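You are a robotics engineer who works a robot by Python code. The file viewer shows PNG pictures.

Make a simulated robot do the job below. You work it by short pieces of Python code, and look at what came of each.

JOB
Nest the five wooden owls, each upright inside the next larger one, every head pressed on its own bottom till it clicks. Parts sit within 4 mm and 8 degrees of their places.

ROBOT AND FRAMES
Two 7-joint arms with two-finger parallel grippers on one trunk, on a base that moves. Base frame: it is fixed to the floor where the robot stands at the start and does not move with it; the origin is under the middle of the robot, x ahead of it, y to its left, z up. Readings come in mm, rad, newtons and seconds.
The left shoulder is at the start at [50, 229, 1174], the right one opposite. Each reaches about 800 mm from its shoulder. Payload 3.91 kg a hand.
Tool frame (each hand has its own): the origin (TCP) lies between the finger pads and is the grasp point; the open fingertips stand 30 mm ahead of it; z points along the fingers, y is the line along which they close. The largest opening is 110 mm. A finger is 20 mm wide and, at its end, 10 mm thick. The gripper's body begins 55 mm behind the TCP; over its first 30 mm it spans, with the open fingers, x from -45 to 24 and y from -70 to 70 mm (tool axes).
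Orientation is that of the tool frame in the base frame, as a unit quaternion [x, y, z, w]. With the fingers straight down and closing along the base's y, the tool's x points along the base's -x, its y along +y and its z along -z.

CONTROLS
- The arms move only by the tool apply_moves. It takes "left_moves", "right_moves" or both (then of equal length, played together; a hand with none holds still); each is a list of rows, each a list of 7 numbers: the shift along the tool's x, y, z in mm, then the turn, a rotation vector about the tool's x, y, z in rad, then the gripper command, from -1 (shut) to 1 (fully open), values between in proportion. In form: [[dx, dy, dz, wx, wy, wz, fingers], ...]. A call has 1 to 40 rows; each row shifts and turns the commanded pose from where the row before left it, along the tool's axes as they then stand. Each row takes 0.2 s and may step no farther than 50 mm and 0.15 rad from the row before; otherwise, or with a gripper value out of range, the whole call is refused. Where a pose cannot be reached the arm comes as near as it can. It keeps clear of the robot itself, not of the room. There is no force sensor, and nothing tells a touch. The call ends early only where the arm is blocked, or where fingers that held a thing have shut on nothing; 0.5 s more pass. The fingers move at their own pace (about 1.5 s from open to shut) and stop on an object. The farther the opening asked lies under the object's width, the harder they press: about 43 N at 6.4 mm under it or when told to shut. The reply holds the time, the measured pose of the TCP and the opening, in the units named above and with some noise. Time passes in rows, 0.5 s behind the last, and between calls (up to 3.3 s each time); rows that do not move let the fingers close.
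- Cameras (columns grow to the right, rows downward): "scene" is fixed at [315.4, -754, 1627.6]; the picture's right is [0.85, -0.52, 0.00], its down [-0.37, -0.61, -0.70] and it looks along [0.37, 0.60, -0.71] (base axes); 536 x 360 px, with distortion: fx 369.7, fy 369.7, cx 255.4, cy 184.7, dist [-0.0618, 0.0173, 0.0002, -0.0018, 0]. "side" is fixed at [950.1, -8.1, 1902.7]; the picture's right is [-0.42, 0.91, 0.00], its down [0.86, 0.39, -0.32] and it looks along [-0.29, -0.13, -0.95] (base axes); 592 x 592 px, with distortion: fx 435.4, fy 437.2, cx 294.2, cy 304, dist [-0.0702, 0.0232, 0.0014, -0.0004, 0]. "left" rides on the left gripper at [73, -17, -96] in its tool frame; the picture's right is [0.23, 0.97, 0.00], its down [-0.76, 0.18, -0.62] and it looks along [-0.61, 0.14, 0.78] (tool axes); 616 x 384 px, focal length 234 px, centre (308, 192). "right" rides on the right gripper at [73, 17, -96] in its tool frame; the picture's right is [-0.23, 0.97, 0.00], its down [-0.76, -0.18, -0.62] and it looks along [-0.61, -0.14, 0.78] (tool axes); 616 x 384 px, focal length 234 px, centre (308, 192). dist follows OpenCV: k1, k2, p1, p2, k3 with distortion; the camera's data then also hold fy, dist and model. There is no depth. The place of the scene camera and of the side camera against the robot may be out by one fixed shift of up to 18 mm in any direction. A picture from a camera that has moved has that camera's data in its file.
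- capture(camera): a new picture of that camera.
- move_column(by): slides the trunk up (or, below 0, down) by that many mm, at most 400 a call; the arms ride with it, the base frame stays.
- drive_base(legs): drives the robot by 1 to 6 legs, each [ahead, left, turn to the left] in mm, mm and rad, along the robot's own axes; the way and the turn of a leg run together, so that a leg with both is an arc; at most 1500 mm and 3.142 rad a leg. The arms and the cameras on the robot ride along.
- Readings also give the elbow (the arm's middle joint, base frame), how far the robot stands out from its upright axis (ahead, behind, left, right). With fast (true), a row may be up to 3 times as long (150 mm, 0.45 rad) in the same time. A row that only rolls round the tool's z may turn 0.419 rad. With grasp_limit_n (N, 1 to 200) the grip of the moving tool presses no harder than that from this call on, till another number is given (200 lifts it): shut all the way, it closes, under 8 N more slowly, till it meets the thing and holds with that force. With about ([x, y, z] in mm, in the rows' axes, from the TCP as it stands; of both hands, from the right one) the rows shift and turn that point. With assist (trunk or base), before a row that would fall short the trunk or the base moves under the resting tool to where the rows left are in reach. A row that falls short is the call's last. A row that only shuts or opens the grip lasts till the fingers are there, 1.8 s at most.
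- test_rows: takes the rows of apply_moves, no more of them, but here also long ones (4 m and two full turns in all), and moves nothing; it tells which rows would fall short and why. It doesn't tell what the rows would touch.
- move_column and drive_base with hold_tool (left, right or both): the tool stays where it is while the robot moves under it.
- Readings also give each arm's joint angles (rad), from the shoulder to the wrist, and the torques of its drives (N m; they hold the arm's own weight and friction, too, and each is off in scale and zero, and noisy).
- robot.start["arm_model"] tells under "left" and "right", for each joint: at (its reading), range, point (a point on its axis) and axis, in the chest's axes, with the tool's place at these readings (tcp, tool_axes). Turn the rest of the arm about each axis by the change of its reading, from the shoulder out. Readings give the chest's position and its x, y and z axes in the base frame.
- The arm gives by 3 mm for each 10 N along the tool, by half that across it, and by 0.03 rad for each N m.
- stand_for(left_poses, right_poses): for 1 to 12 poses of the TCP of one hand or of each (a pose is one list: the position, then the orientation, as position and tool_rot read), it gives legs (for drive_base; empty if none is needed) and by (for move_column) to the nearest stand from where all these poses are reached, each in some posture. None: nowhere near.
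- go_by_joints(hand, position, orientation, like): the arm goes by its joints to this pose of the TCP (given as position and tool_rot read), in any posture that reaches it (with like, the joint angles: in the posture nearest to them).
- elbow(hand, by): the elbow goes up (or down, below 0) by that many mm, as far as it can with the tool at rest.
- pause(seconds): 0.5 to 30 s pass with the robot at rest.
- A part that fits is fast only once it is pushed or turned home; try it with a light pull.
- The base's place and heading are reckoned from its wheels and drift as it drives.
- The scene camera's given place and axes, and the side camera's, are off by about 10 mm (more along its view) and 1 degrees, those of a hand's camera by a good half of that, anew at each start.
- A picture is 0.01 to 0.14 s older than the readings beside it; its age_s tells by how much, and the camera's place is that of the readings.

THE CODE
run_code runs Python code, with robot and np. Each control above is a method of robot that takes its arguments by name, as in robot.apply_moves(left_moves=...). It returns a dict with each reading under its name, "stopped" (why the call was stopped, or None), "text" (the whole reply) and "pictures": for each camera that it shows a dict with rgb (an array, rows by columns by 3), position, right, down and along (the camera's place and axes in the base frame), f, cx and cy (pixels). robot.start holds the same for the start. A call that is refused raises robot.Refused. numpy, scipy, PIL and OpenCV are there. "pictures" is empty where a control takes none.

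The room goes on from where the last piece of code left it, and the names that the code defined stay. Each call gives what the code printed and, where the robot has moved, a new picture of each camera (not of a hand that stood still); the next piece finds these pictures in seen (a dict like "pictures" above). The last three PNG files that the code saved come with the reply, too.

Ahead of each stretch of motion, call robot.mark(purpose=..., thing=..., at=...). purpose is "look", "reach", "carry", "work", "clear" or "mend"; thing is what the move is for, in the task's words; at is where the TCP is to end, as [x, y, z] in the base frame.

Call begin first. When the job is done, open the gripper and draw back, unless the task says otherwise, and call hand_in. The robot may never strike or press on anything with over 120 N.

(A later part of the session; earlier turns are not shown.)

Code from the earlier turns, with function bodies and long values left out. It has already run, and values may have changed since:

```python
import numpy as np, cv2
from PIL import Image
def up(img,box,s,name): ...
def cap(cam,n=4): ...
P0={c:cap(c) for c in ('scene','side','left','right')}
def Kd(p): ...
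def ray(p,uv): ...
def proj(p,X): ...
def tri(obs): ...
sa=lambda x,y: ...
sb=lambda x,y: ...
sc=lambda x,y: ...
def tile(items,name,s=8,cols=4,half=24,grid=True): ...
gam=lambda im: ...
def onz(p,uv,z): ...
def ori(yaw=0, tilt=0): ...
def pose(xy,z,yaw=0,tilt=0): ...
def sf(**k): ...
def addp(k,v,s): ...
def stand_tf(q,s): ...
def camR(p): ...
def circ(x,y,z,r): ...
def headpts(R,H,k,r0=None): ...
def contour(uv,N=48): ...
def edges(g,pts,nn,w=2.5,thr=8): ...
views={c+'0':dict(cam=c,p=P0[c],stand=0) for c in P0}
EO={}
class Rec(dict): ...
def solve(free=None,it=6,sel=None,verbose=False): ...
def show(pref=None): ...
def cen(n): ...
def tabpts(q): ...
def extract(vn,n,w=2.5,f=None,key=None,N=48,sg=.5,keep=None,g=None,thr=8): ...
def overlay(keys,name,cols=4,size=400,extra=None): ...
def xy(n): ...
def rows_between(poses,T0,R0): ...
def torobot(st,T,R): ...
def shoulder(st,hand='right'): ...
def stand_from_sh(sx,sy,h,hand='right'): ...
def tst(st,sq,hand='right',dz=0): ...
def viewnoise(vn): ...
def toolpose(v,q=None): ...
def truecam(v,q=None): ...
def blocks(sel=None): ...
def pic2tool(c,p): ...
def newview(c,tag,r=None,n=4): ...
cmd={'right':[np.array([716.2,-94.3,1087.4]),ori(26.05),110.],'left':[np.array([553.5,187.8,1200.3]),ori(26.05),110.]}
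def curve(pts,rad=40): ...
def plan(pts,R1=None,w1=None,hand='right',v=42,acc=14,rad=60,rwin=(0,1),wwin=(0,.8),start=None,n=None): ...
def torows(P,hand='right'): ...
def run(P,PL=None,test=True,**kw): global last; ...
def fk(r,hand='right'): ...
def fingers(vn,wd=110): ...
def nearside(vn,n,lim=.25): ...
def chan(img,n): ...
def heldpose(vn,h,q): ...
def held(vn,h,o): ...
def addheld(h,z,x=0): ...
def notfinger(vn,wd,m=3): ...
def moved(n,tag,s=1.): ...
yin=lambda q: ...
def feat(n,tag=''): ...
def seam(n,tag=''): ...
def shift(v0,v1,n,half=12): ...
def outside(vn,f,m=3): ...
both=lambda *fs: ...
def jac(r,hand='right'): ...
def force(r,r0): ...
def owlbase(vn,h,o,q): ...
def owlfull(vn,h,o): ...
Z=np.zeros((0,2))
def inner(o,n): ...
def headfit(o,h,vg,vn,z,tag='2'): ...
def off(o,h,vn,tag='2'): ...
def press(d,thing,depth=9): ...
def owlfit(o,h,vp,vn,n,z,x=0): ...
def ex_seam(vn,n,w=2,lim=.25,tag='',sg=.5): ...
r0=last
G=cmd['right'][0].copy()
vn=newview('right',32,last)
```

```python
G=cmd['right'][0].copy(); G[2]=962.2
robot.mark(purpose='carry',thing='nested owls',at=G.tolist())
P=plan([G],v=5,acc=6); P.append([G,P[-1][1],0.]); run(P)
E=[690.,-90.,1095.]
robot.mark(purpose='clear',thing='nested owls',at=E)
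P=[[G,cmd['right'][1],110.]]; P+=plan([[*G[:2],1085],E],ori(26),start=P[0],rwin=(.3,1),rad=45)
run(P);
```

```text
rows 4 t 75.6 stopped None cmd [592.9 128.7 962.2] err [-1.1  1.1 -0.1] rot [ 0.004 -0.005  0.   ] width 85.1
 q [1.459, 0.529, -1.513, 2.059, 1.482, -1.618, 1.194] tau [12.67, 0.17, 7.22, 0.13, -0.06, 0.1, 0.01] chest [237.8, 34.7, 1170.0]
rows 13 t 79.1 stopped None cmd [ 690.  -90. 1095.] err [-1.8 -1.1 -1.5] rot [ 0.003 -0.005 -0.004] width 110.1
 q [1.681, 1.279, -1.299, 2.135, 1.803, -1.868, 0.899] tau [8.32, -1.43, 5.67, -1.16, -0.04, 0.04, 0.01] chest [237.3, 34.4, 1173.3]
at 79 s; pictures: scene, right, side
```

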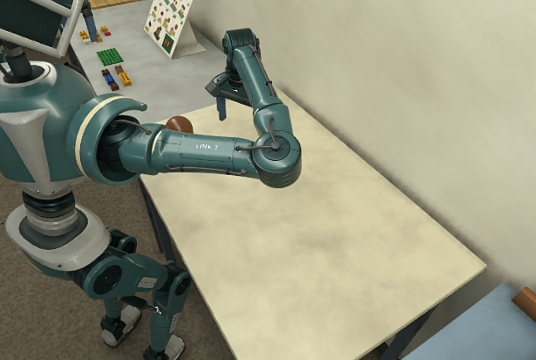

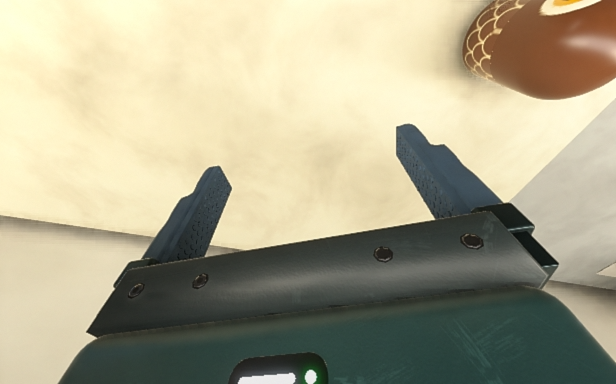

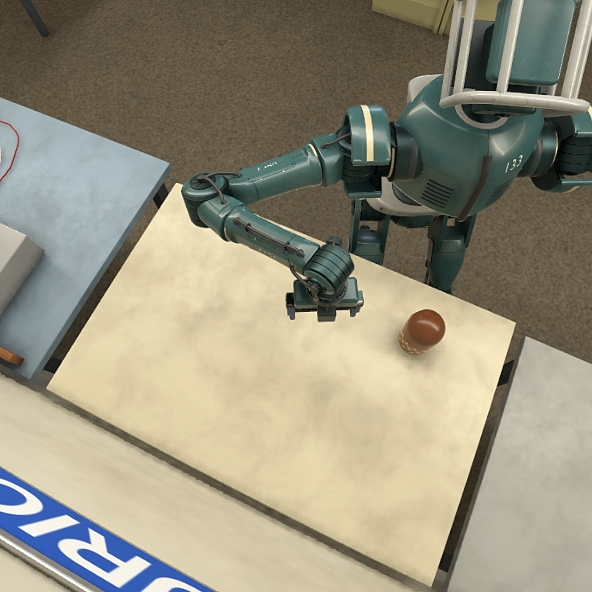

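```python
for c in('scene','side','left'): newview(c,33)
tile([(views['scene33']['p']['rgb'],(180,140),'scene'),(views['side33']['p']['rgb'],(422,331),'side'),(views['left33']['p']['rgb'],(80,30),'left')],'a.png',s=8,cols=3,half=36)
Image.fromarray(np.hstack([P0['scene']['rgb'],views['scene33']['p']['rgb']])).save('b.png')
```

```text
left33 [[435.7, 432.4, 1200.8]]
at 79 s; pictures: a.png, b.png
```

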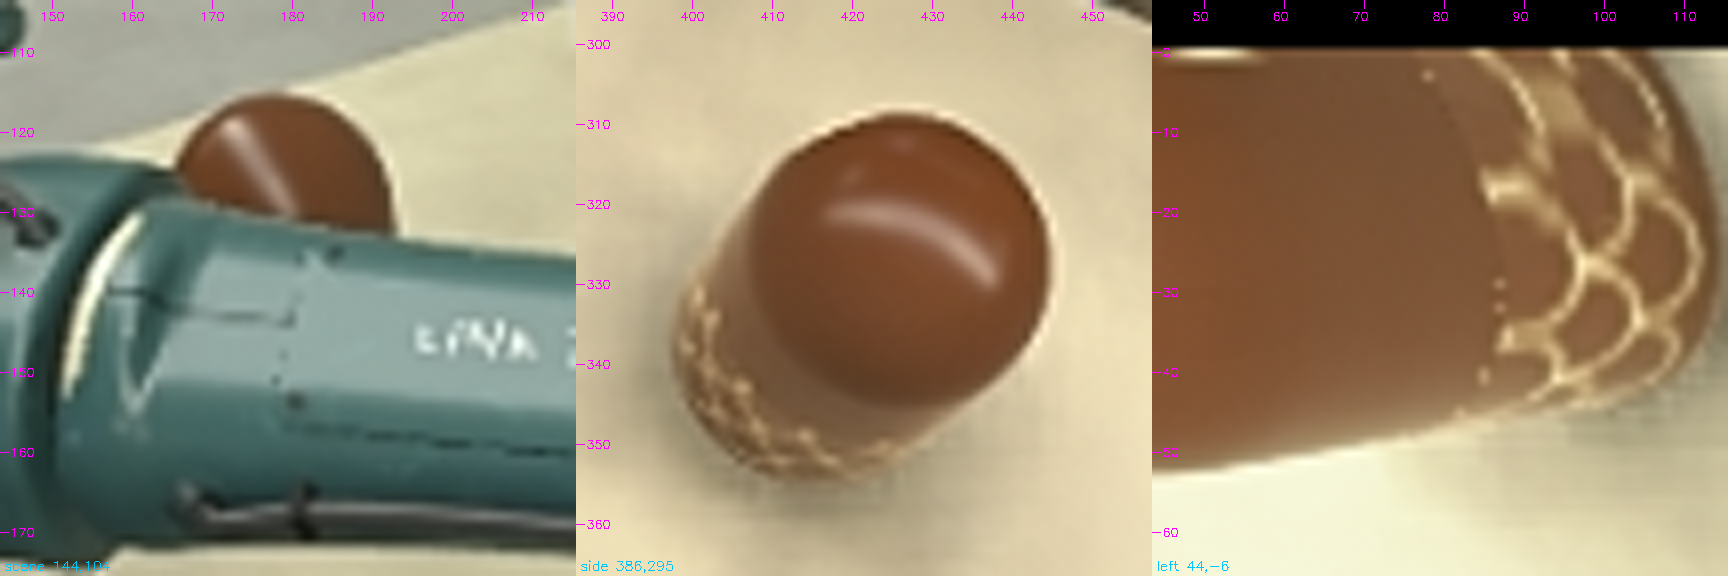

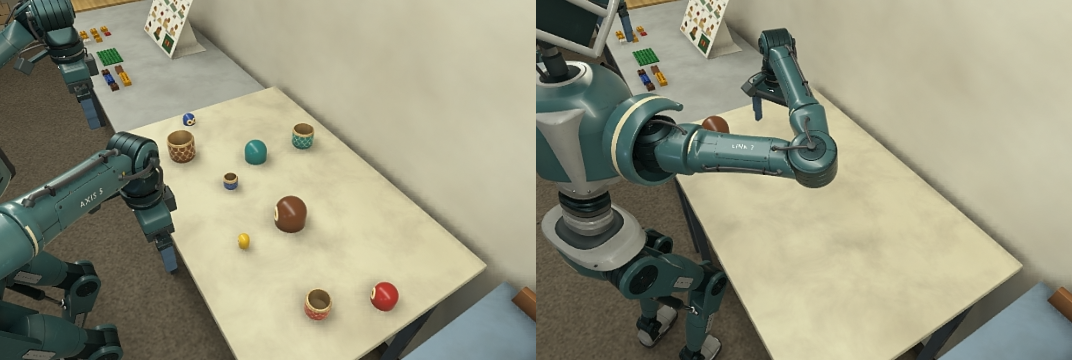

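Request:
hand_in()

```text
Handed in.
```

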